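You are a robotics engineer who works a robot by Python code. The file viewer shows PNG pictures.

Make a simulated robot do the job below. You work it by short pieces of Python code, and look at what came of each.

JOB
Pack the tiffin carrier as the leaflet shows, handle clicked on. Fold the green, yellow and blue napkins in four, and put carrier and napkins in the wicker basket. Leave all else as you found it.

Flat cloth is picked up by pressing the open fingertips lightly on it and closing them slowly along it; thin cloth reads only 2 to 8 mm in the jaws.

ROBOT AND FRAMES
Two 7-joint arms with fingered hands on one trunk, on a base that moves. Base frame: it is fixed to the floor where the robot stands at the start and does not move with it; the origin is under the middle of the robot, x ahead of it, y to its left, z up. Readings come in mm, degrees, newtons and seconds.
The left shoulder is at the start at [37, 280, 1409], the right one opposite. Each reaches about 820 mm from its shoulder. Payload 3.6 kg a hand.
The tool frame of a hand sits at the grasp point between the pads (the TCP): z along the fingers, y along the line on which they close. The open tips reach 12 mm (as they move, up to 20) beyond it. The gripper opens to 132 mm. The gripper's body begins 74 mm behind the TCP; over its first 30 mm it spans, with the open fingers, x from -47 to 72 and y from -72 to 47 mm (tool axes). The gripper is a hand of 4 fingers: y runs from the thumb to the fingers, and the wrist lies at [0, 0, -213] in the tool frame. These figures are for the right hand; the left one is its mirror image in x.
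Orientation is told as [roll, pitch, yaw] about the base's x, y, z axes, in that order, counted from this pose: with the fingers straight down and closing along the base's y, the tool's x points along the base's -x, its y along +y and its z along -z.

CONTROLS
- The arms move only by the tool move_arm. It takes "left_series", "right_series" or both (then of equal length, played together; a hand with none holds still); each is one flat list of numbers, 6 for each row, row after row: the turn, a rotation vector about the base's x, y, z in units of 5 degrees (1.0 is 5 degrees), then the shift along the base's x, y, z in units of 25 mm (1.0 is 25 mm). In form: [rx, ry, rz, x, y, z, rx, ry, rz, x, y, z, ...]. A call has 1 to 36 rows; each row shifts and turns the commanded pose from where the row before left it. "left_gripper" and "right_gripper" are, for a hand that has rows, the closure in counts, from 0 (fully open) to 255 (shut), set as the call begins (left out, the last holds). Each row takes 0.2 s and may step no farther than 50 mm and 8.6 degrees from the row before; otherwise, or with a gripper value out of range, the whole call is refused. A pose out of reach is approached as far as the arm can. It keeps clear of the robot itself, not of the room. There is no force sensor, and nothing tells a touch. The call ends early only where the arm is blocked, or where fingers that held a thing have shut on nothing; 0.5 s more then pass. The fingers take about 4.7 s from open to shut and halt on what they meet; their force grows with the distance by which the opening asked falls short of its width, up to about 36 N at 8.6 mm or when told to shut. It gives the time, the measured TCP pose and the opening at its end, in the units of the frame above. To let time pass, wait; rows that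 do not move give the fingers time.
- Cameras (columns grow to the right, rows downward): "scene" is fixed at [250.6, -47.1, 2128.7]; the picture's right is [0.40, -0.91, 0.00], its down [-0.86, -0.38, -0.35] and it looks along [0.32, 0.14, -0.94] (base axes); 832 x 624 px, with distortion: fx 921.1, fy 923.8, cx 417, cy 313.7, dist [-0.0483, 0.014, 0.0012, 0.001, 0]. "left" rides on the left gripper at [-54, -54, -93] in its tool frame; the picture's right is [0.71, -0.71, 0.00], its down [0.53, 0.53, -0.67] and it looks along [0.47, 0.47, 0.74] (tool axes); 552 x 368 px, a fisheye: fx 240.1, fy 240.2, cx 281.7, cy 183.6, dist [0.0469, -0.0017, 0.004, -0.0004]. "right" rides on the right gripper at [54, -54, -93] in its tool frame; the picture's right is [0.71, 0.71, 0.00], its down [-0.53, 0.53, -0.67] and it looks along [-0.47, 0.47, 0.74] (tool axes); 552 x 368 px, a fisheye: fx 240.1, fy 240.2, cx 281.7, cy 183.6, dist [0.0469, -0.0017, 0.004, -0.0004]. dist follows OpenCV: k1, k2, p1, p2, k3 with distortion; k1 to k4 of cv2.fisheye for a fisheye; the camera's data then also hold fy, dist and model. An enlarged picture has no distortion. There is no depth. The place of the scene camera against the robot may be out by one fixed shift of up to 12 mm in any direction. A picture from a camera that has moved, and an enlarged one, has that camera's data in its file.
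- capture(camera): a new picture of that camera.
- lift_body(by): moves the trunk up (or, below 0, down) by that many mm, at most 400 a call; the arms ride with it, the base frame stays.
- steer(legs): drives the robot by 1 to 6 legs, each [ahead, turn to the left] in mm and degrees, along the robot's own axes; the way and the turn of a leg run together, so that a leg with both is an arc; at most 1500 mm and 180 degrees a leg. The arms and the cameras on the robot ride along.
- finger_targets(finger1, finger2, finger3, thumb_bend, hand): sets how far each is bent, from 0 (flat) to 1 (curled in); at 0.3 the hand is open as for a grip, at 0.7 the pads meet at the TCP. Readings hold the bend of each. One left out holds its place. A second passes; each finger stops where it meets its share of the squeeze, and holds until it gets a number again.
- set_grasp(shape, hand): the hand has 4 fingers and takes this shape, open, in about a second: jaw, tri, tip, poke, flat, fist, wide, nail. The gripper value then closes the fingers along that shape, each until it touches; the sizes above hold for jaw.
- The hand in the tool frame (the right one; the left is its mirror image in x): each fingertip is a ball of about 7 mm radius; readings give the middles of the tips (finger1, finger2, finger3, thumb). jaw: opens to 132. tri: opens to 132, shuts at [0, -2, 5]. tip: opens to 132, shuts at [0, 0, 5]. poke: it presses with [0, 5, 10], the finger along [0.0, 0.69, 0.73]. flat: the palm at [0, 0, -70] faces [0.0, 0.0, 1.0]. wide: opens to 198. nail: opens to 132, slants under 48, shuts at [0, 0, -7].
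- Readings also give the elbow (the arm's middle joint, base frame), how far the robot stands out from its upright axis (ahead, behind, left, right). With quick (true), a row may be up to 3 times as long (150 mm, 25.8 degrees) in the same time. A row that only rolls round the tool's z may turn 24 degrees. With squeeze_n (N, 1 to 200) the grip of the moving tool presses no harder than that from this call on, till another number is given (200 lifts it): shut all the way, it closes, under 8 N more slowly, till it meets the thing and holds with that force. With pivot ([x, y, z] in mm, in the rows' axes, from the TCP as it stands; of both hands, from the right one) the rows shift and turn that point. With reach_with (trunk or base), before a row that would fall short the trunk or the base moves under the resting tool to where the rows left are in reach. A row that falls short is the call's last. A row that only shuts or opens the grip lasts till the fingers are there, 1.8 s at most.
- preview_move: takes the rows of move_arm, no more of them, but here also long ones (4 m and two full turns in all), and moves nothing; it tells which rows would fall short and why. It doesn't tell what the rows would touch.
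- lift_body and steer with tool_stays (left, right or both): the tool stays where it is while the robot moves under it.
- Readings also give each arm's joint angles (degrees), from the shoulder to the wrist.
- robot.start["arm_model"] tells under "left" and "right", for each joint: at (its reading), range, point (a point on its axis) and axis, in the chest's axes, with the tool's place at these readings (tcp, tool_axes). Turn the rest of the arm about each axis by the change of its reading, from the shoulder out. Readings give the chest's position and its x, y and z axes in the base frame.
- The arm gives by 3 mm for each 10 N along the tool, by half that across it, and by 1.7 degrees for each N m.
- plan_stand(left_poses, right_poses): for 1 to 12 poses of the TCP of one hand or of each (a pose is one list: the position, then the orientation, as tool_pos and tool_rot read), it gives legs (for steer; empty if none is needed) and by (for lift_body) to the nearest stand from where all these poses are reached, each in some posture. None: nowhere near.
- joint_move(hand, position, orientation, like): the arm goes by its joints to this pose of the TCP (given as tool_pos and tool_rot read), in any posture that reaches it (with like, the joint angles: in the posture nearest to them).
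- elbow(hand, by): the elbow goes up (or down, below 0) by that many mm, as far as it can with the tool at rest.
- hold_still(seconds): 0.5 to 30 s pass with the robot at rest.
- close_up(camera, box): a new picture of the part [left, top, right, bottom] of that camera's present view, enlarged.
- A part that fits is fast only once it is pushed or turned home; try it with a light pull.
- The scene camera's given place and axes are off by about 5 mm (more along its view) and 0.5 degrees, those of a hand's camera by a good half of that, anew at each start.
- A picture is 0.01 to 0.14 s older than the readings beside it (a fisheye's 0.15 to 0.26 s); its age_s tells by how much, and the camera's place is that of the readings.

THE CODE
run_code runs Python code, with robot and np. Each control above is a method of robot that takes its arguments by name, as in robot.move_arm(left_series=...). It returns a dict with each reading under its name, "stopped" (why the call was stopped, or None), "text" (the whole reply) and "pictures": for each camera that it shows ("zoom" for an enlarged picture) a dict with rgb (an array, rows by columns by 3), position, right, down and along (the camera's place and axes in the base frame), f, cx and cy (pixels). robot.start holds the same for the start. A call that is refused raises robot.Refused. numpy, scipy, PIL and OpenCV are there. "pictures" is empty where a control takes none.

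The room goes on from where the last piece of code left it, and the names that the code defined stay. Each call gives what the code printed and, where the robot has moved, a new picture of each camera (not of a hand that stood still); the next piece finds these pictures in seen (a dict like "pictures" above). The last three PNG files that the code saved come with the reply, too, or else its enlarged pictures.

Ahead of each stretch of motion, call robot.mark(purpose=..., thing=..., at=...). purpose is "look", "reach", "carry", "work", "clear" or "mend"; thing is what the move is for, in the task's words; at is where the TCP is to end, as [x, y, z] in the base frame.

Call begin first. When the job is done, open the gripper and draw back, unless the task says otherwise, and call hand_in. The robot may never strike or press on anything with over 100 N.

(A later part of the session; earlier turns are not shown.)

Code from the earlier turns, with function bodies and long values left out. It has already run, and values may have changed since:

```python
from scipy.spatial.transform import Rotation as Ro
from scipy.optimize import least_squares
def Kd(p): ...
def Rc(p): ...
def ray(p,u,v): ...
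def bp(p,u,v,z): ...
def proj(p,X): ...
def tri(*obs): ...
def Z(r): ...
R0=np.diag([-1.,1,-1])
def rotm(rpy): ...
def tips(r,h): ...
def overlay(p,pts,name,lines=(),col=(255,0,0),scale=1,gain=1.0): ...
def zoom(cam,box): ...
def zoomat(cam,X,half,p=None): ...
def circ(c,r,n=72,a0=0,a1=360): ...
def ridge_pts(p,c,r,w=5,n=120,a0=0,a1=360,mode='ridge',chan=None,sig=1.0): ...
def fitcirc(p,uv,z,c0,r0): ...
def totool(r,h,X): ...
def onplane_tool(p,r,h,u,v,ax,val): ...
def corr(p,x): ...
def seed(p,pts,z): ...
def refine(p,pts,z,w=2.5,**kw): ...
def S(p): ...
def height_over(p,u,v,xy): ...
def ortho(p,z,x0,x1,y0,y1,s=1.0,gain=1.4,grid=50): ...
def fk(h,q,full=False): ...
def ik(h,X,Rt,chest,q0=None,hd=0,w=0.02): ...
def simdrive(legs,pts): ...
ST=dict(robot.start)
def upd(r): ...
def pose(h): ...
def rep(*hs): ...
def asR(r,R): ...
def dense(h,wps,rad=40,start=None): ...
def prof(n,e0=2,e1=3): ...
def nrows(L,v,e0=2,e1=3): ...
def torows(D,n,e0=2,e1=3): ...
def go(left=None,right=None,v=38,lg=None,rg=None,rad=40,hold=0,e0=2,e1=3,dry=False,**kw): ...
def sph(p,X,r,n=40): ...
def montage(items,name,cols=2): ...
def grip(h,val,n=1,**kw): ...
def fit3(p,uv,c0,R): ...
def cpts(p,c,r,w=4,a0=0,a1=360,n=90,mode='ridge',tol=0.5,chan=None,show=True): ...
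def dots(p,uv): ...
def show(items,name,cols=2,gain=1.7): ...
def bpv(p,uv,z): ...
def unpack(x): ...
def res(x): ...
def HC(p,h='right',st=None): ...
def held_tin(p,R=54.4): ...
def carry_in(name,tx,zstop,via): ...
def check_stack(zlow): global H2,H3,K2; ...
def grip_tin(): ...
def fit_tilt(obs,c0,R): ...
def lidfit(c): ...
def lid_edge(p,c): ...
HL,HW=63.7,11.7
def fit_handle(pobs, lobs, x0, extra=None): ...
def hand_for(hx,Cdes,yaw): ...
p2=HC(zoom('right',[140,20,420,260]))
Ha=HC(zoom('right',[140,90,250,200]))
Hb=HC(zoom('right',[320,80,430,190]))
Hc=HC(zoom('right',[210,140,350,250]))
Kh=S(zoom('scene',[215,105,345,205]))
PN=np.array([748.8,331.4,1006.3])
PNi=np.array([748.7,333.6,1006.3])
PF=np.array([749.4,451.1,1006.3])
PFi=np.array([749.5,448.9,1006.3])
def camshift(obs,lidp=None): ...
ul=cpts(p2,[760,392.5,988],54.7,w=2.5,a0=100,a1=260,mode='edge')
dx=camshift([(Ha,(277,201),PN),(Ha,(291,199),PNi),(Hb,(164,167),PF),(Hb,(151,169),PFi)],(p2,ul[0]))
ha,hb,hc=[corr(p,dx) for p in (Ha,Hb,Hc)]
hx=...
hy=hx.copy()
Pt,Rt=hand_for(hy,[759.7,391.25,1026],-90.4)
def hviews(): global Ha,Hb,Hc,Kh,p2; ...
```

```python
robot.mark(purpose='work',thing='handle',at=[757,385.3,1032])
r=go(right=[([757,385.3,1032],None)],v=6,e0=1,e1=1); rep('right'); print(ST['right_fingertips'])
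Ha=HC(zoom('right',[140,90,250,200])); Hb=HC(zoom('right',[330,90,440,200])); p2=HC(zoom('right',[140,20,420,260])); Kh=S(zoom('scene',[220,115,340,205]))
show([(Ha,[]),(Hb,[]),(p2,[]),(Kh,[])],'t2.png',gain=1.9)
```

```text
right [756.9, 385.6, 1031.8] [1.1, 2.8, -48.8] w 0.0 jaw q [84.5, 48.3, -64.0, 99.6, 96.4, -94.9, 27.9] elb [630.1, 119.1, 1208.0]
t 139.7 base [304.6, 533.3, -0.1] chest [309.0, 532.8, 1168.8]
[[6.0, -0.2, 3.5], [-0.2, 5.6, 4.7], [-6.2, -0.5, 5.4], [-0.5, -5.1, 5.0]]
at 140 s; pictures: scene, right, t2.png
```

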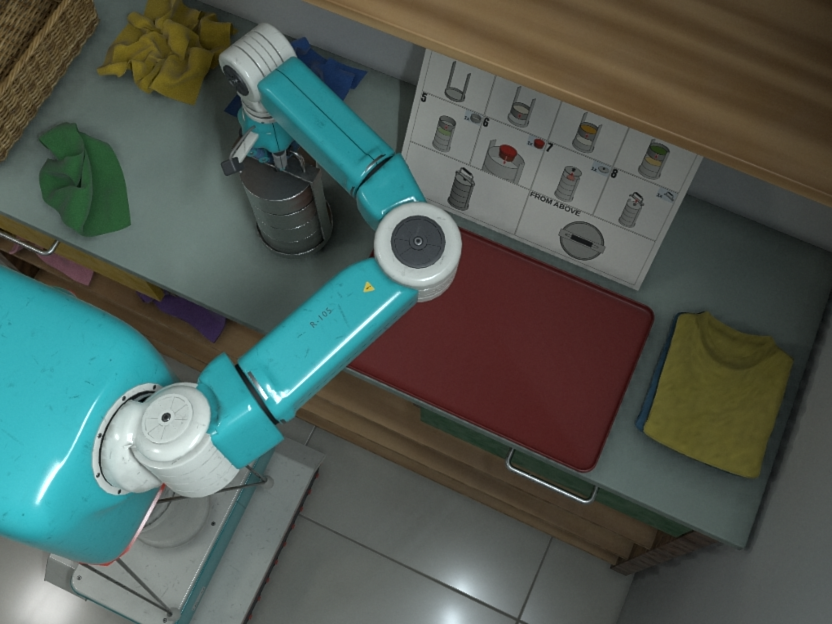

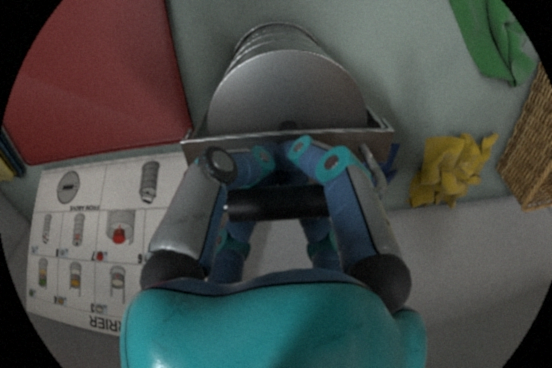

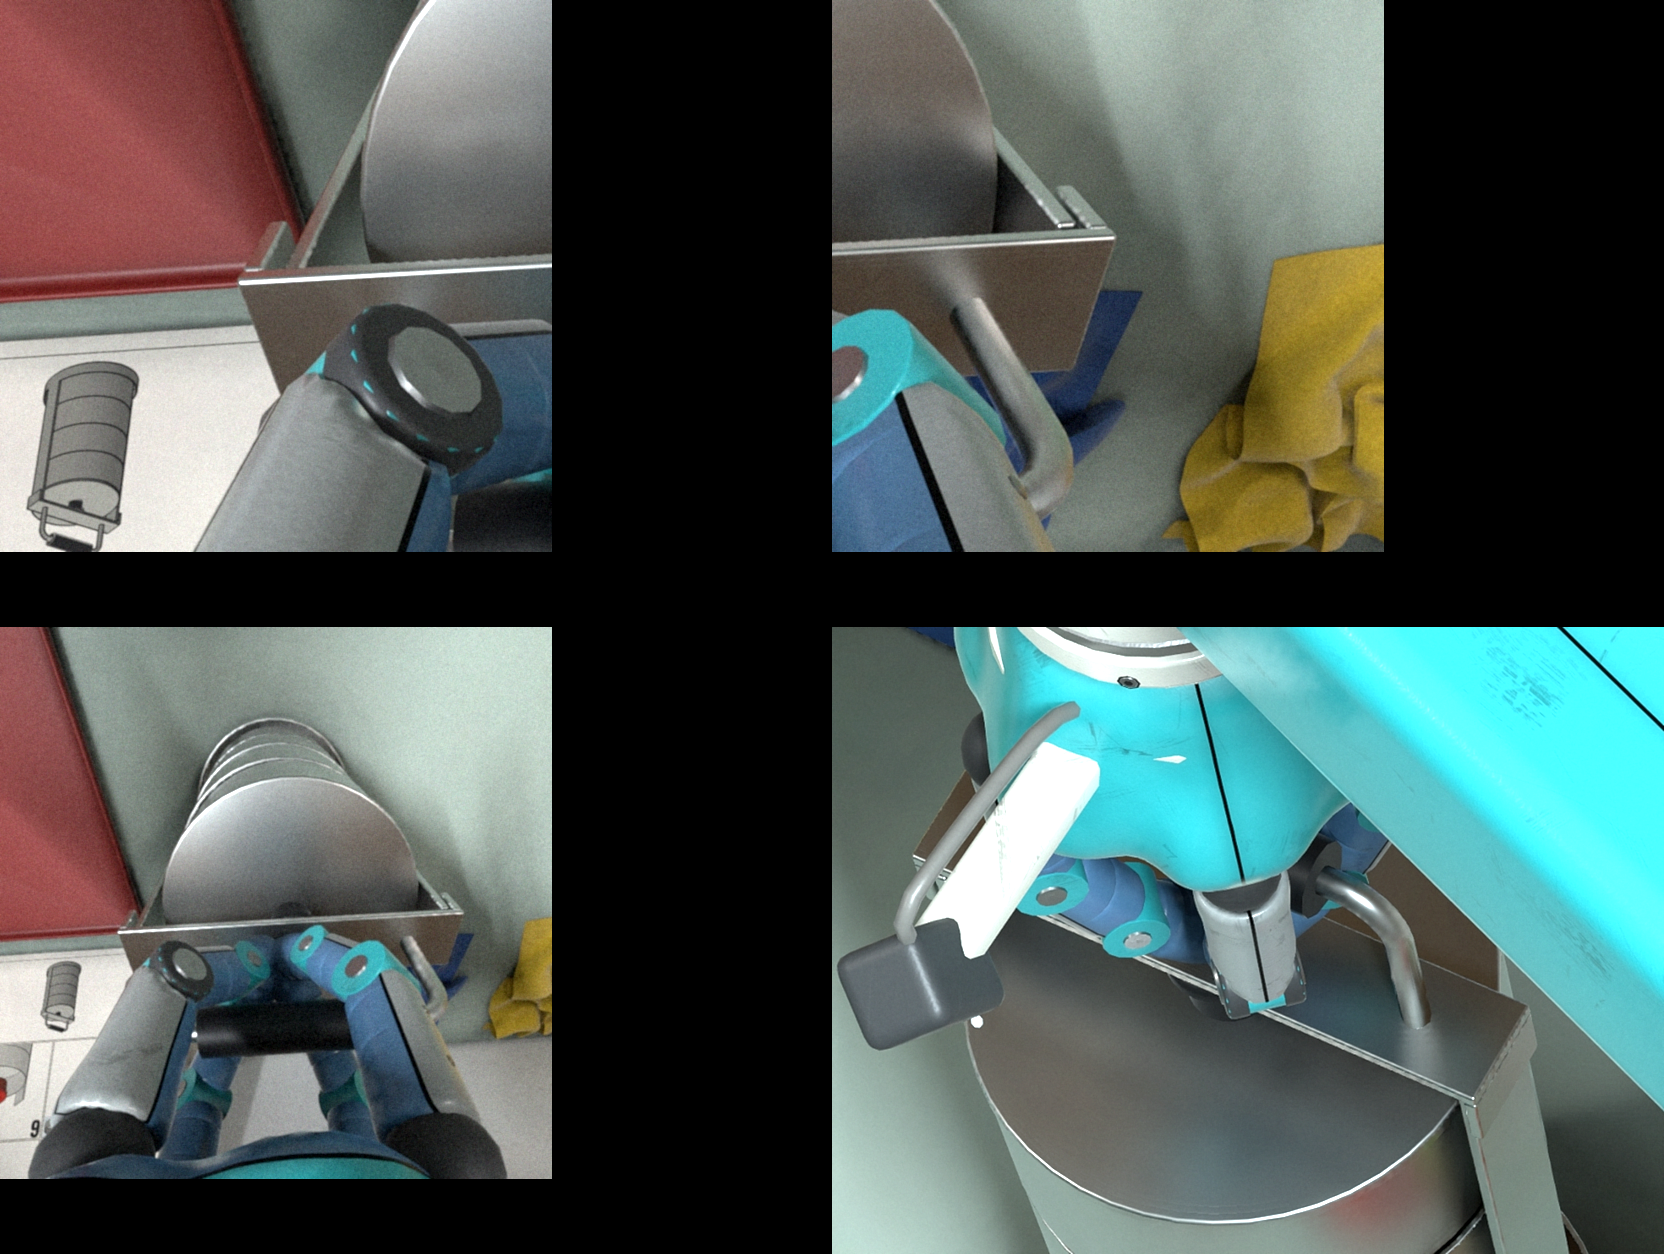

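```python
ha,hb=[corr(p,dx) for p in (Ha,Hb)]
hx=fit_handle([(ha,(240,283),(HL,-HW,0)),(hb,(283,238),(-HL,-HW,0)),(hb,(245,368),(-HL,HW,0)),(hb,(241,186),(-HL,-HW,-15)),
  (Kh,(644,475),(HL,-HW,0)),(Kh,(697,379),(HL,HW,0)),(Kh,(81,231),(-HL,-HW,0))],[(ha,(280,395),(HL,-HW,0),(HL,HW,0),0)],[759,392,1010,0,0,-90])
print(tips(ST,'right'))
robot.mark(purpose='work',thing='handle',at=[758,387,1014])
r=go(right=[([758,387,1014],None)],v=4,e0=0,e1=1,hold=2); rep('right'); print(ST['right_fingertips'],ST['right_bend'])
Ha=HC(zoom('right',[120,90,240,210])); Hb=HC(zoom('right',[330,90,450,210])); p2=HC(zoom('right',[120,20,440,280])); Kh=S(zoom('scene',[220,115,340,205]))
show([(Ha,[]),(Hb,[]),(p2,[]),(Kh,[])],'t2.png',gain=1.9)
```

```text
fit [759.74, 391.13, 1008.94, 0.37, -0.01, -91.58, 15.97] sd [0.2, 0.52, 0.29, 0.93, 0.87, 0.53, 0.5] res 1.5
[[ 752.7  390.2 1028.6]
 [ 761.2  389.4 1027.2]
 [ 760.5  380.9 1026.1]
 [ 753.3  382.1 1026.7]]
right [757.3, 386.3, 1023.9] [1.3, 2.5, -48.8] w 2.4 jaw q [83.7, 47.8, -64.3, 99.6, 95.1, -94.3, 27.9] elb [630.1, 120.0, 1202.8]
t 141.2 base [304.6, 533.3, -0.1] chest [307.2, 533.2, 1169.1]
[[6.0, -0.2, 3.5], [-0.7, 5.7, 3.3], [-5.2, 0.4, 3.6], [0.1, -4.7, 3.5]] [0.71, 0.71, 0.71, 0.69]
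at 141 s; pictures: scene, right, t2.png
```

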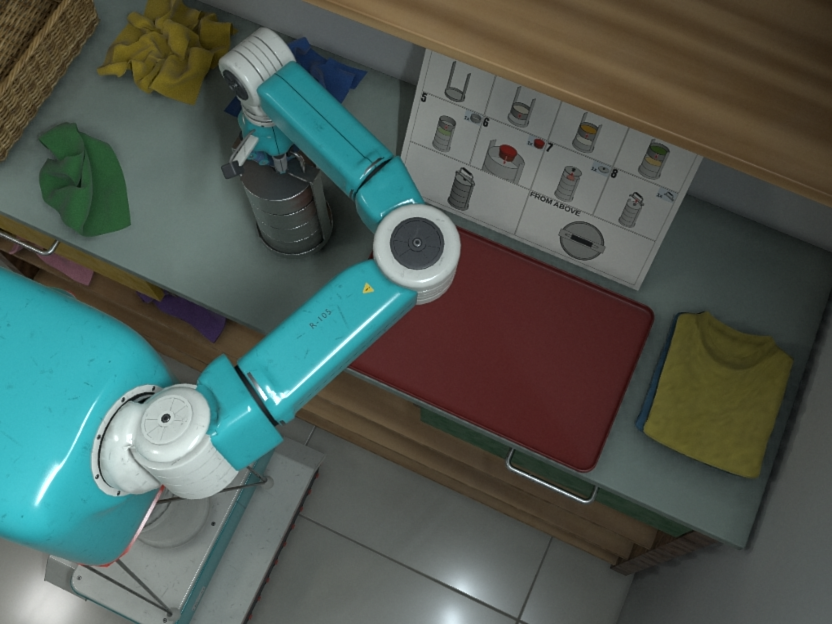

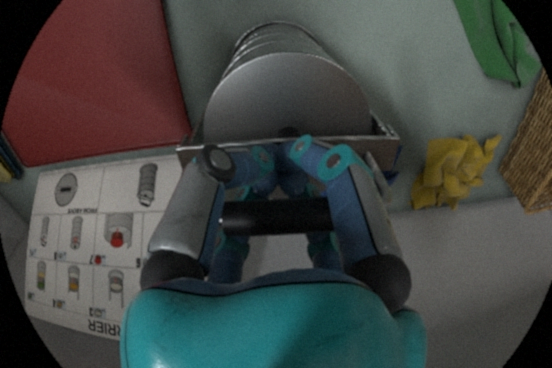

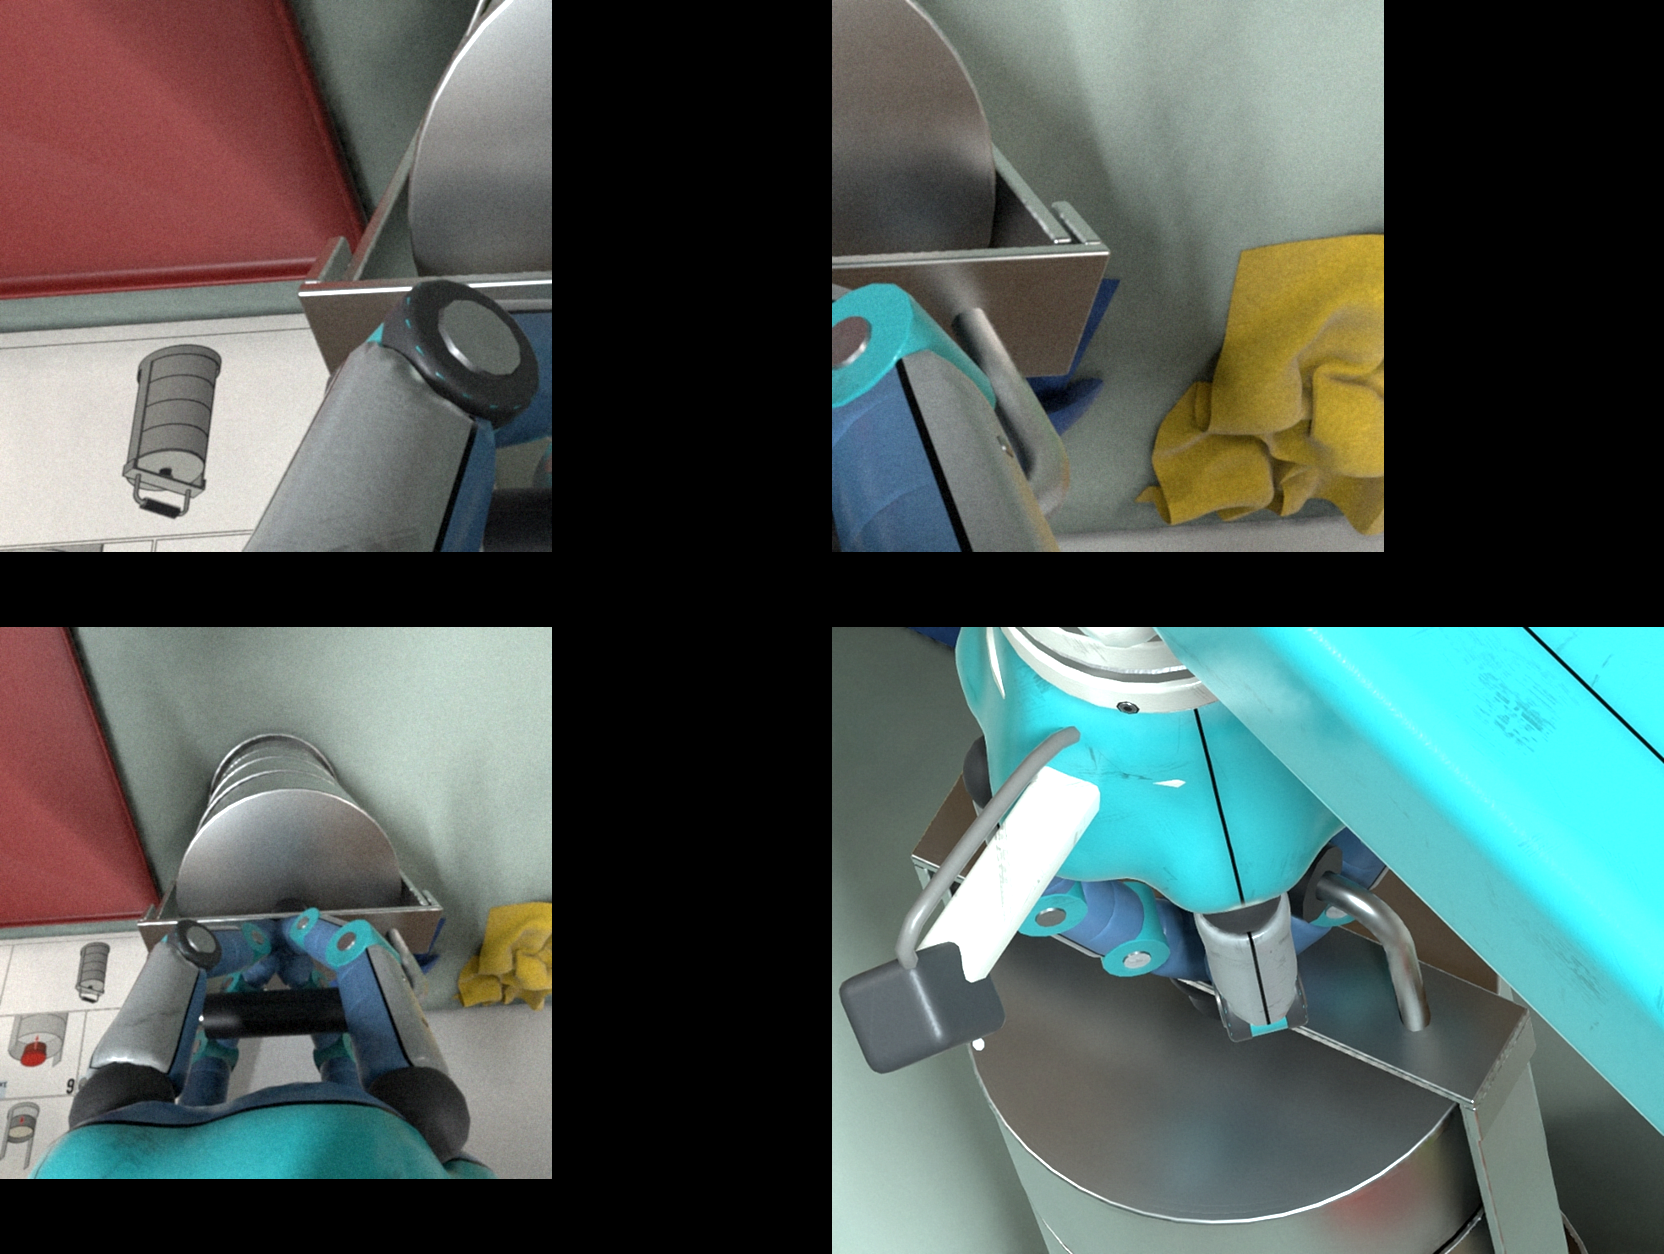

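```python
def ringpos():
    K=S(zoom('scene',[235,195,345,275])); return K
Kr0=ringpos()
robot.mark(purpose='work',thing='handle',at=[758.5,388,1051])
p0=pose('right')[0]
r=go(right=[(p0+[0.5,1.5,37],None)],v=7,e0=0,e1=2,squeeze_n=40,rg=255); rep('right'); print(ST['right_fingertips'],ST['right_bend'])
Kr1=ringpos(); Hb=HC(zoom('right',[330,90,450,210])); Kh=S(zoom('scene',[220,115,340,205]))
show([(Kr0,[]),(Kr1,[]),(Hb,[]),(Kh,[])],'t2.png',gain=1.7)
```

```text
STOPPED: stopped in row 5 (right hand): the held thing left the tool; the commanded pose is now the measured one
right [758.3, 388.4, 1043.4] [1.1, 2.8, -48.7] w 0.0 jaw q [85.5, 47.7, -63.1, 98.6, 97.2, -96.2, 27.8] elb [630.9, 123.1, 1212.9]
t 142.6 base [304.6, 533.3, -0.1] chest [309.2, 533.0, 1169.0]
[[5.3, 0.0, 5.1], [0.4, 4.4, 4.5], [-5.0, 0.1, 6.2], [0.0, -4.3, 5.1]] [0.71, 0.71, 0.7, 0.7]
at 143 s; pictures: scene, right, t2.png
```

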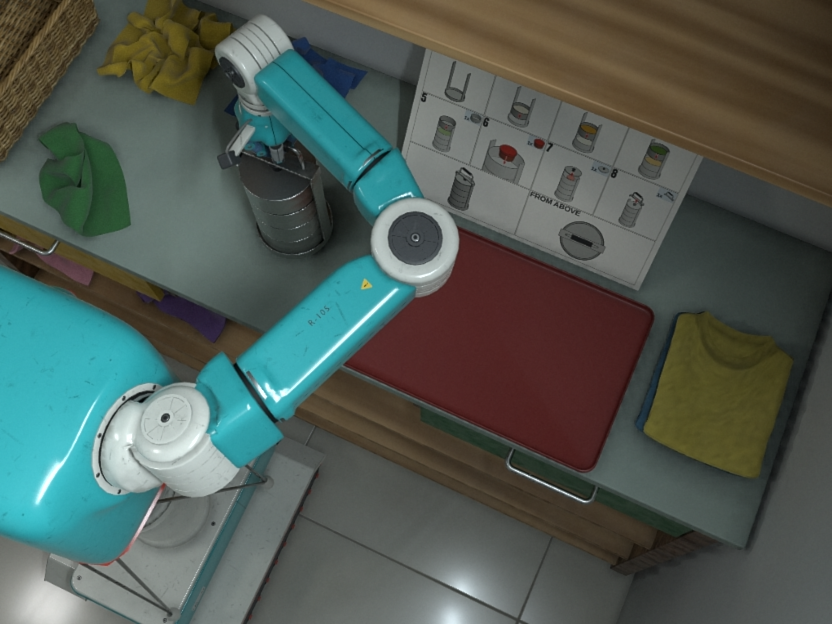

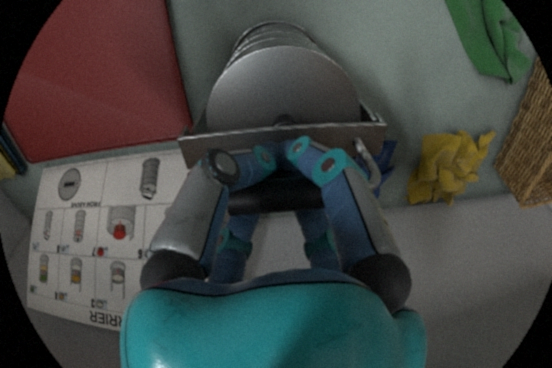

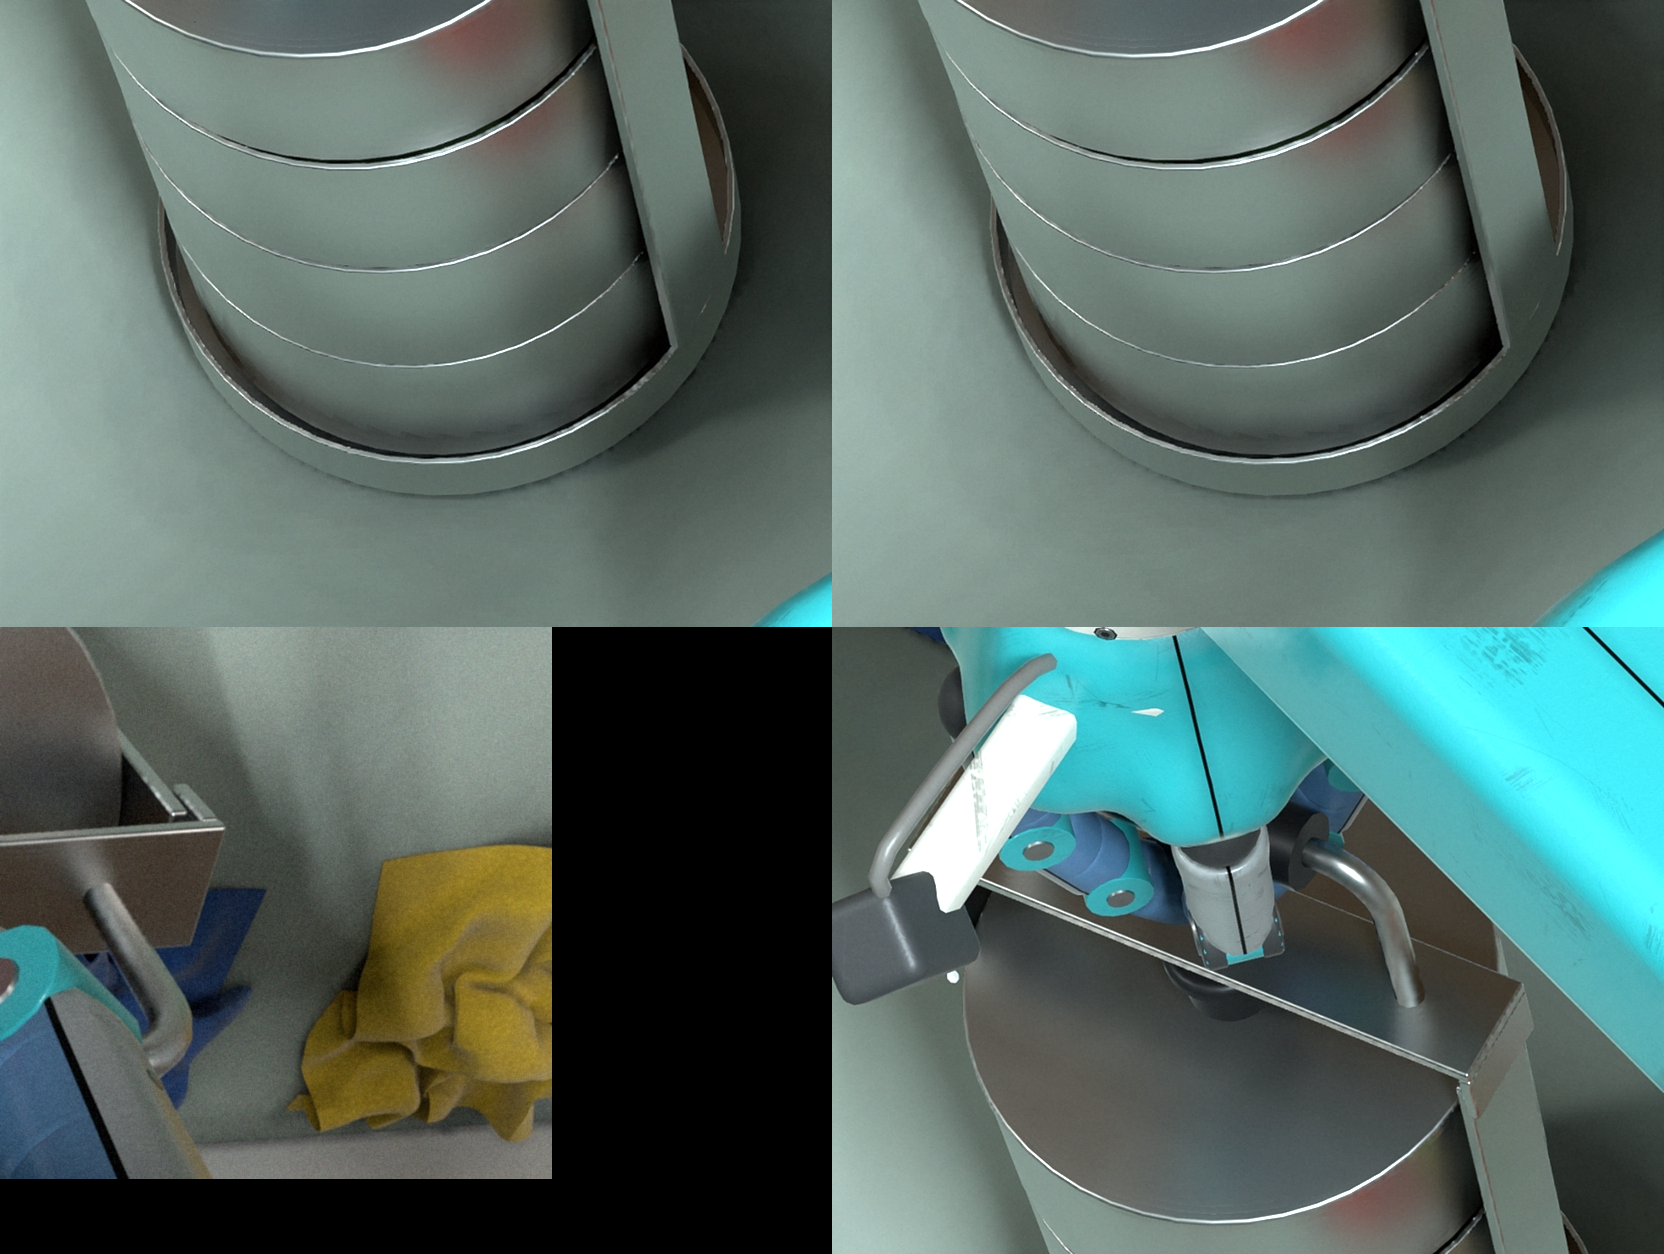

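```python
robot.mark(purpose='work',thing='handle',at=[758.3,388.4,1063])
r=go(right=[([758.3,388.6,1063],[0.8,1.2,-47.3])],v=8,e0=1,e1=1); rep('right'); print(ST['right_fingertips'])
hviews()
```

```text
right [757.8, 388.8, 1062.8] [1.0, 1.0, -47.3] w 0.0 jaw q [87.9, 47.5, -62.6, 98.3, 97.8, -98.5, 27.2] elb [632.2, 128.1, 1224.9]
t 143.7 base [304.6, 533.3, -0.1] chest [309.2, 532.9, 1169.0]
[[5.3, 0.0, 5.1], [0.4, 4.4, 4.5], [-5.0, 0.1, 6.2], [0.0, -4.3, 5.1]]
at 144 s; pictures: scene, right, t2.png
```

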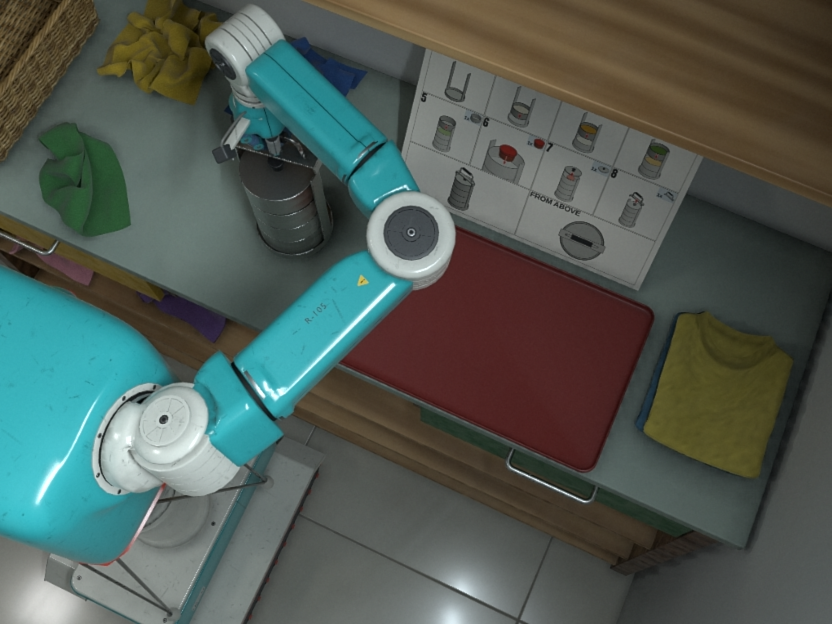

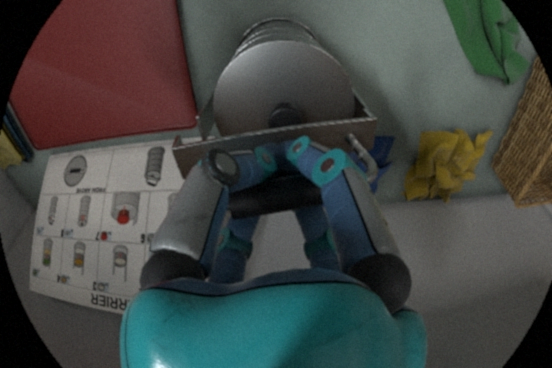

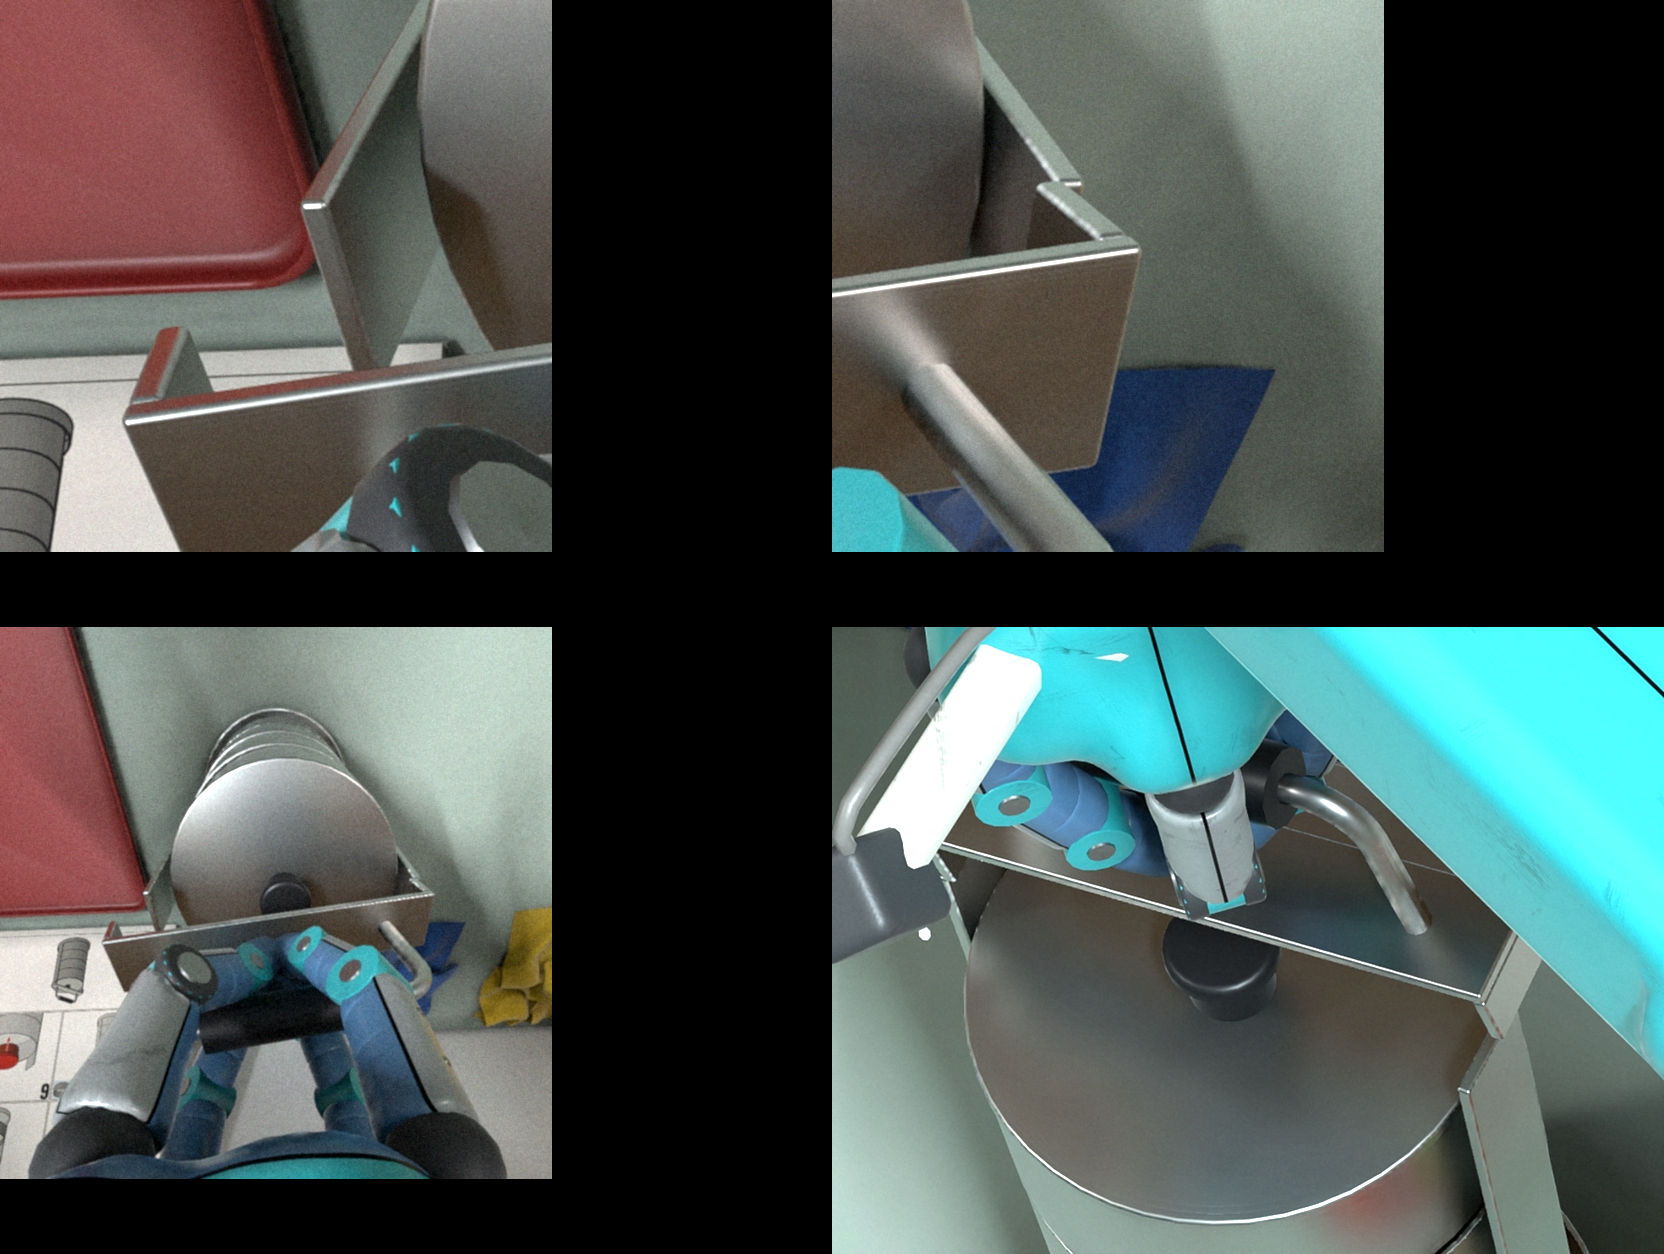

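```python
ul=cpts(p2,[760,392.5,988],54.7,w=2.5,a0=100,a1=260,mode='edge')
dx=camshift([(Ha,(303,206),PN),(Ha,(326,205),PNi),(Hb,(251,184),PF)],(p2,ul[0]))
ha,hb,hc=[corr(p,dx) for p in (Ha,Hb,Hc)]
hx=fit_handle([(ha,(124,422),(HL,-HW,0)),(ha,(161,329),(HL,-HW,-15)),(hb,(308,251),(-HL,-HW,0)),(hb,(265,465),(-HL,HW,0)),(hb,(207,186),(-HL+2.7,-HW,-15)),
  (Kh,(649,372),(HL,-HW,0)),(Kh,(671,410),(HL,-HW,-15))],
  [(ha,(183,550),(HL,-HW,0),(HL,HW,0),0),(corr(p2,dx),(207,426),(30,0,44),(-30,0,44),7.5),(corr(p2,dx),(340,402),(30,0,44),(-30,0,44),7.5)],[759,388,1034,0,-5,-87])
print(hx[:3]-pose('right')[0])
Rr=Ro.from_euler('xyz',hx[3:6],degrees=True).as_matrix()
for m_ in [(HL,0,-16),(-HL,0,-16),(0,0,44)]: print(hx[:3]+Rr@m_)
Pt,Rt=hand_for(hx,[759.7,391.25,1027],-90.4); print(Pt,Ro.from_matrix(Rt@R0).as_euler('xyz',degrees=True))
```

```text
c [760.6 392.5 988. ] 55.47 0.1 84 90
cam shift [0.51, 0.16, -2.53, 0.1, -0.09, -0.22] 0.8
fit [761.09, 387.85, 1032.72, 2.69, -7.87, -88.62, 15.93] sd [0.21, 0.52, 0.32, 0.75, 0.86, 0.5, 0.43] res 1.9
[  3.3  -1.  -30.1]
[ 763.4  322.6 1025.6]
[ 760.4  448.8 1008.2]
[ 758.9  393.8 1076.3]
[ 757.8  388.2 1057.1] [  4.2   8.7 -49. ]
at 144 s; pictures: none, as the robot has not moved
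```

```python
hy=hx.copy(); hy[3]=0.7; hy[4]=-6.0
Pt,Rt=hand_for(hy,[760.1,391.8,1028.5],-90.4); print(Pt,Ro.from_matrix(Rt@R0).as_euler('xyz',degrees=True))
robot.mark(purpose='carry',thing='handle',at=Pt.round(1).tolist())
r=go(right=[(Pt,Rt)],v=8,e0=1,e1=1); rep('right'); hviews()
```

```text
[ 757.2  389.7 1058.6] [  4.4   6.  -48.9]
right [757.6, 389.6, 1058.8] [4.1, 5.9, -48.8] w 0.0 jaw q [84.7, 49.7, -60.2, 99.3, 99.2, -94.7, 27.3] elb [626.2, 112.9, 1214.0]
t 145.1 base [304.6, 533.3, -0.1] chest [309.2, 533.1, 1169.0]
at 145 s; pictures: scene, right, t2.png
```

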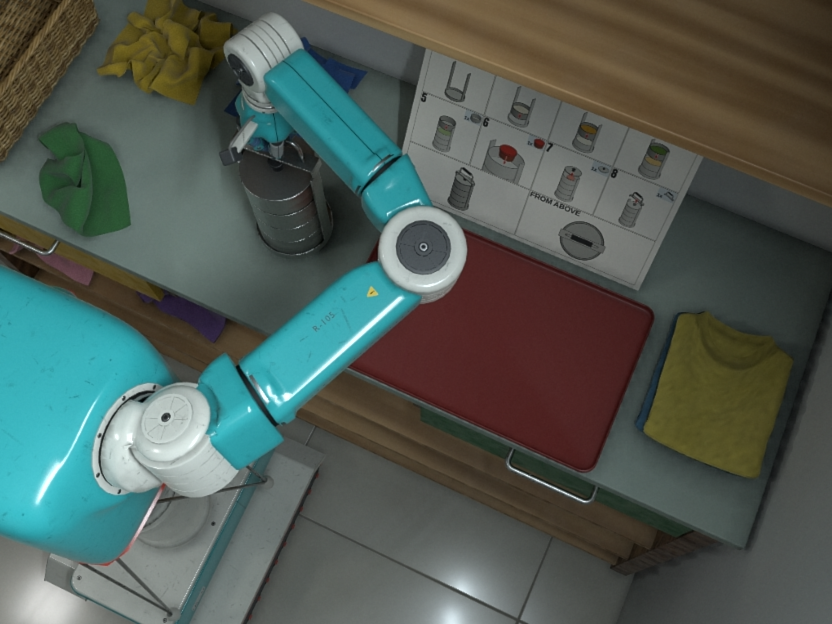

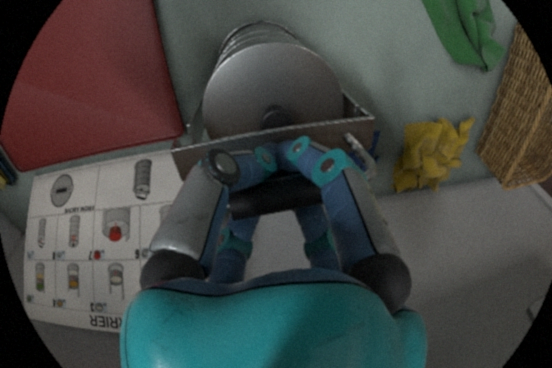

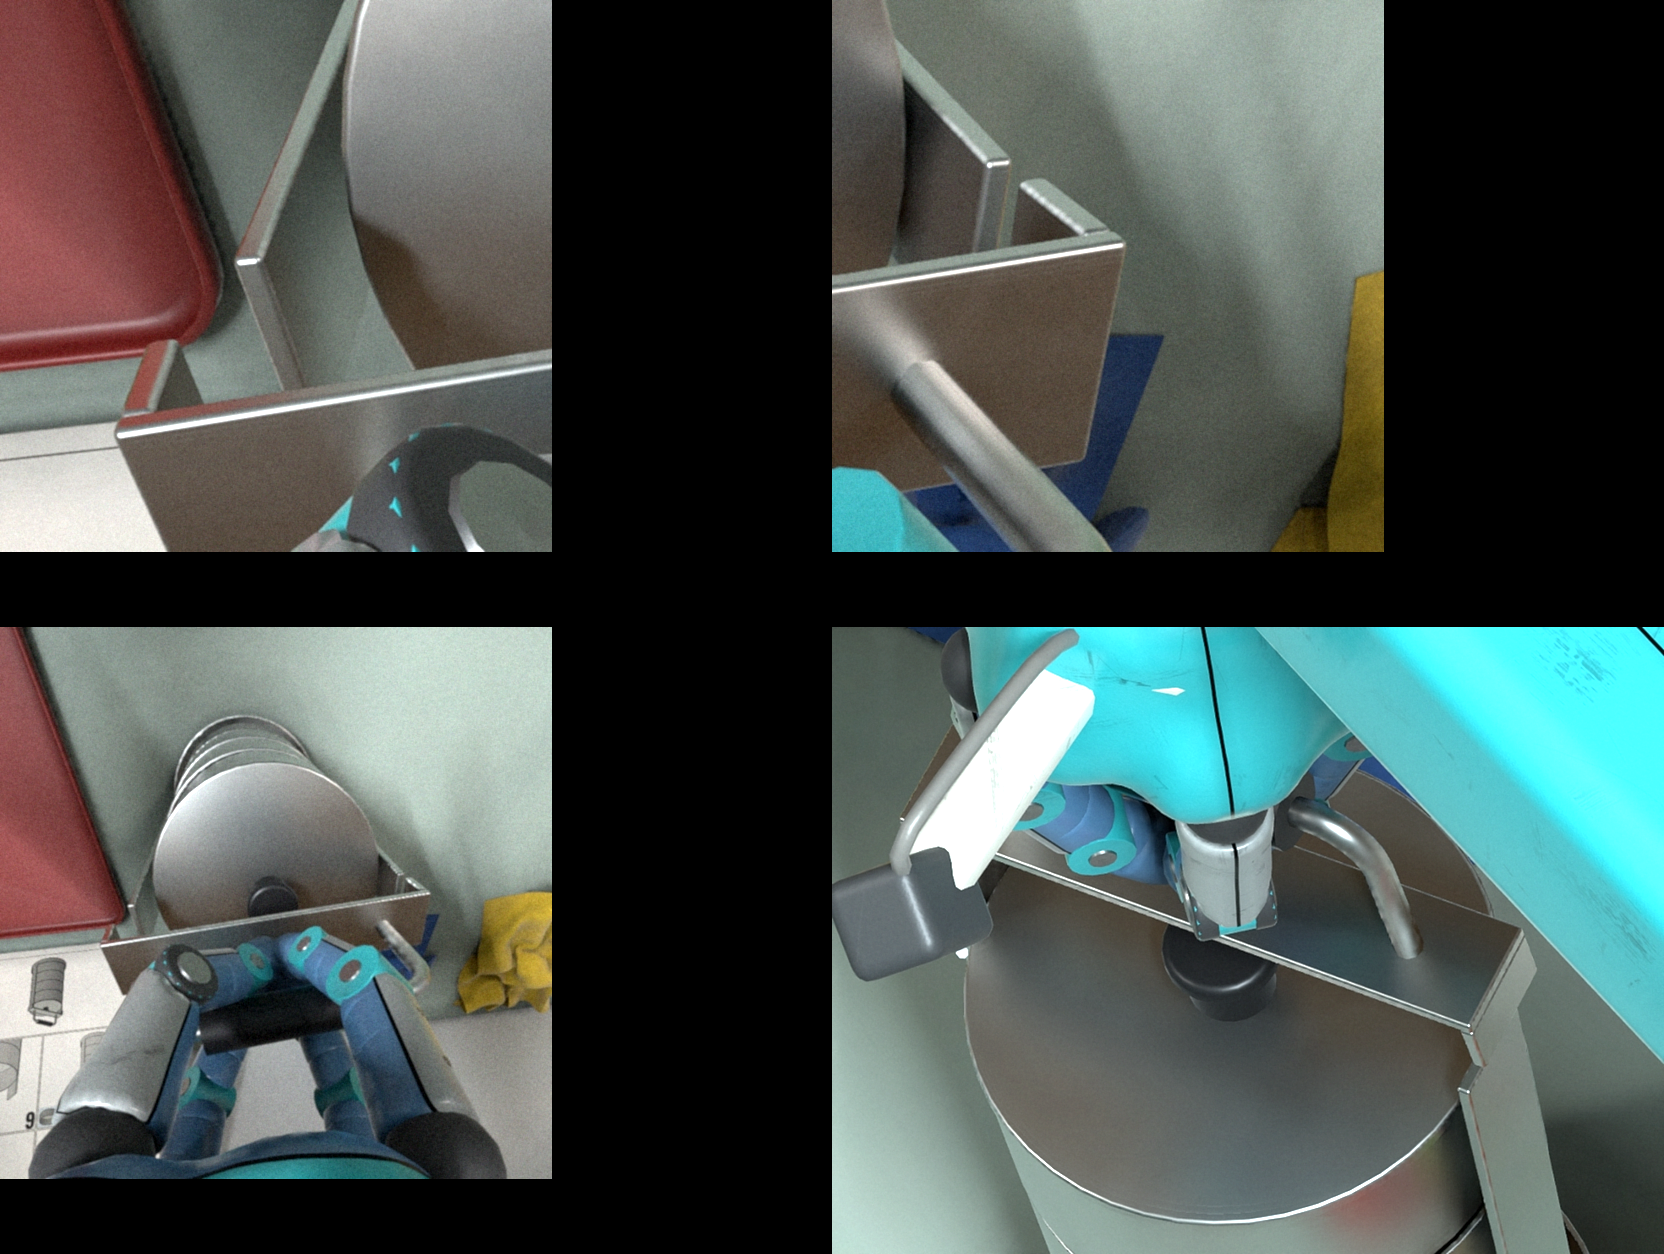

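```python
ul=cpts(p2,[760,392.5,988],54.7,w=2.5,a0=100,a1=260,mode='edge')
dx=camshift([(Ha,(236,262),PN),(Ha,(260,260),PNi),(Hb,(179,162),PF),(Hb,(155,165),PFi)],(p2,ul[0]))
ha,hb,hc=[corr(p,dx) for p in (Ha,Hb,Hc)]
hx=fit_handle([(ha,(117,435),(HL,-HW,0)),(ha,(149,343),(HL,-HW,-15)),(hb,(294,245),(-HL,-HW,0)),(hb,(253,459),(-HL,HW,0)),(hb,(189,183),(-HL+2.7,-HW,-15)),
  (Kh,(640,403),(HL,-HW,0)),(Kh,(690,304),(HL,HW,0)),(Kh,(654,439),(HL,-HW,-15))],
  [(ha,(168,550),(HL,-HW,0),(HL,HW,0),0),(corr(p2,dx),(207,426),(30,0,44),(-30,0,44),7.5),(corr(p2,dx),(340,402),(30,0,44),(-30,0,44),7.5)],[759,391,1029,0,-2,-90])
Rr=Ro.from_euler('xyz',hx[3:6],degrees=True).as_matrix()
for m_ in [(HL-2.7,0,-16),(-HL+2.7,0,-16),(0,0,44)]: print(hx[:3]+Rr@m_)
```

```text
c [758.4 392.8 988. ] 54.21 0.1 75 90
cam shift [0.77, -0.23, 0.46, -0.01, -0.16, 0.02] 0.8
fit [760.9, 390.42, 1031.6, 2.44, -3.7, -89.95, 16.02] sd [0.21, 0.48, 0.36, 0.73, 0.83, 0.46, 0.43] res 1.9
[ 761.6  328.5 1019.6]
[ 761.5  450.3 1011.7]
[ 759.   393.3 1075.5]
at 145 s; pictures: none, as the robot has not moved
```

```python
robot.mark(purpose='work',thing='handle',at=[756.6,391.3,1031])
r=go(right=[([756.2,391.5,1055],None),([756.6,391.3,1031],[2,3,-48])],v=6,e0=1,e1=1,rad=2); rep('right'); print(tips(ST,'right'))
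Ha=HC(zoom('right',[140,90,250,200])); Hb=HC(zoom('right',[330,90,440,200])); p2=HC(zoom('right',[140,20,420,260])); Kh=S(zoom('scene',[220,115,340,205]))
show([(Ha,[]),(Hb,[]),(p2,[]),(Kh,[])],'t2.png',gain=1.9)
```

```text
right [756.5, 391.8, 1030.3] [2.0, 3.5, -48.2] w 0.0 jaw q [83.6, 47.7, -62.9, 99.8, 95.8, -94.5, 27.8] elb [631.0, 121.2, 1202.9]
t 146.8 base [304.6, 533.3, -0.1] chest [309.2, 533.1, 1169.0]
[[ 752.9  396.1 1025.5]
 [ 759.5  395.3 1026. ]
 [ 759.8  388.6 1023.8]
 [ 753.2  389.3 1025.1]]
at 147 s; pictures: scene, right, t2.png
```

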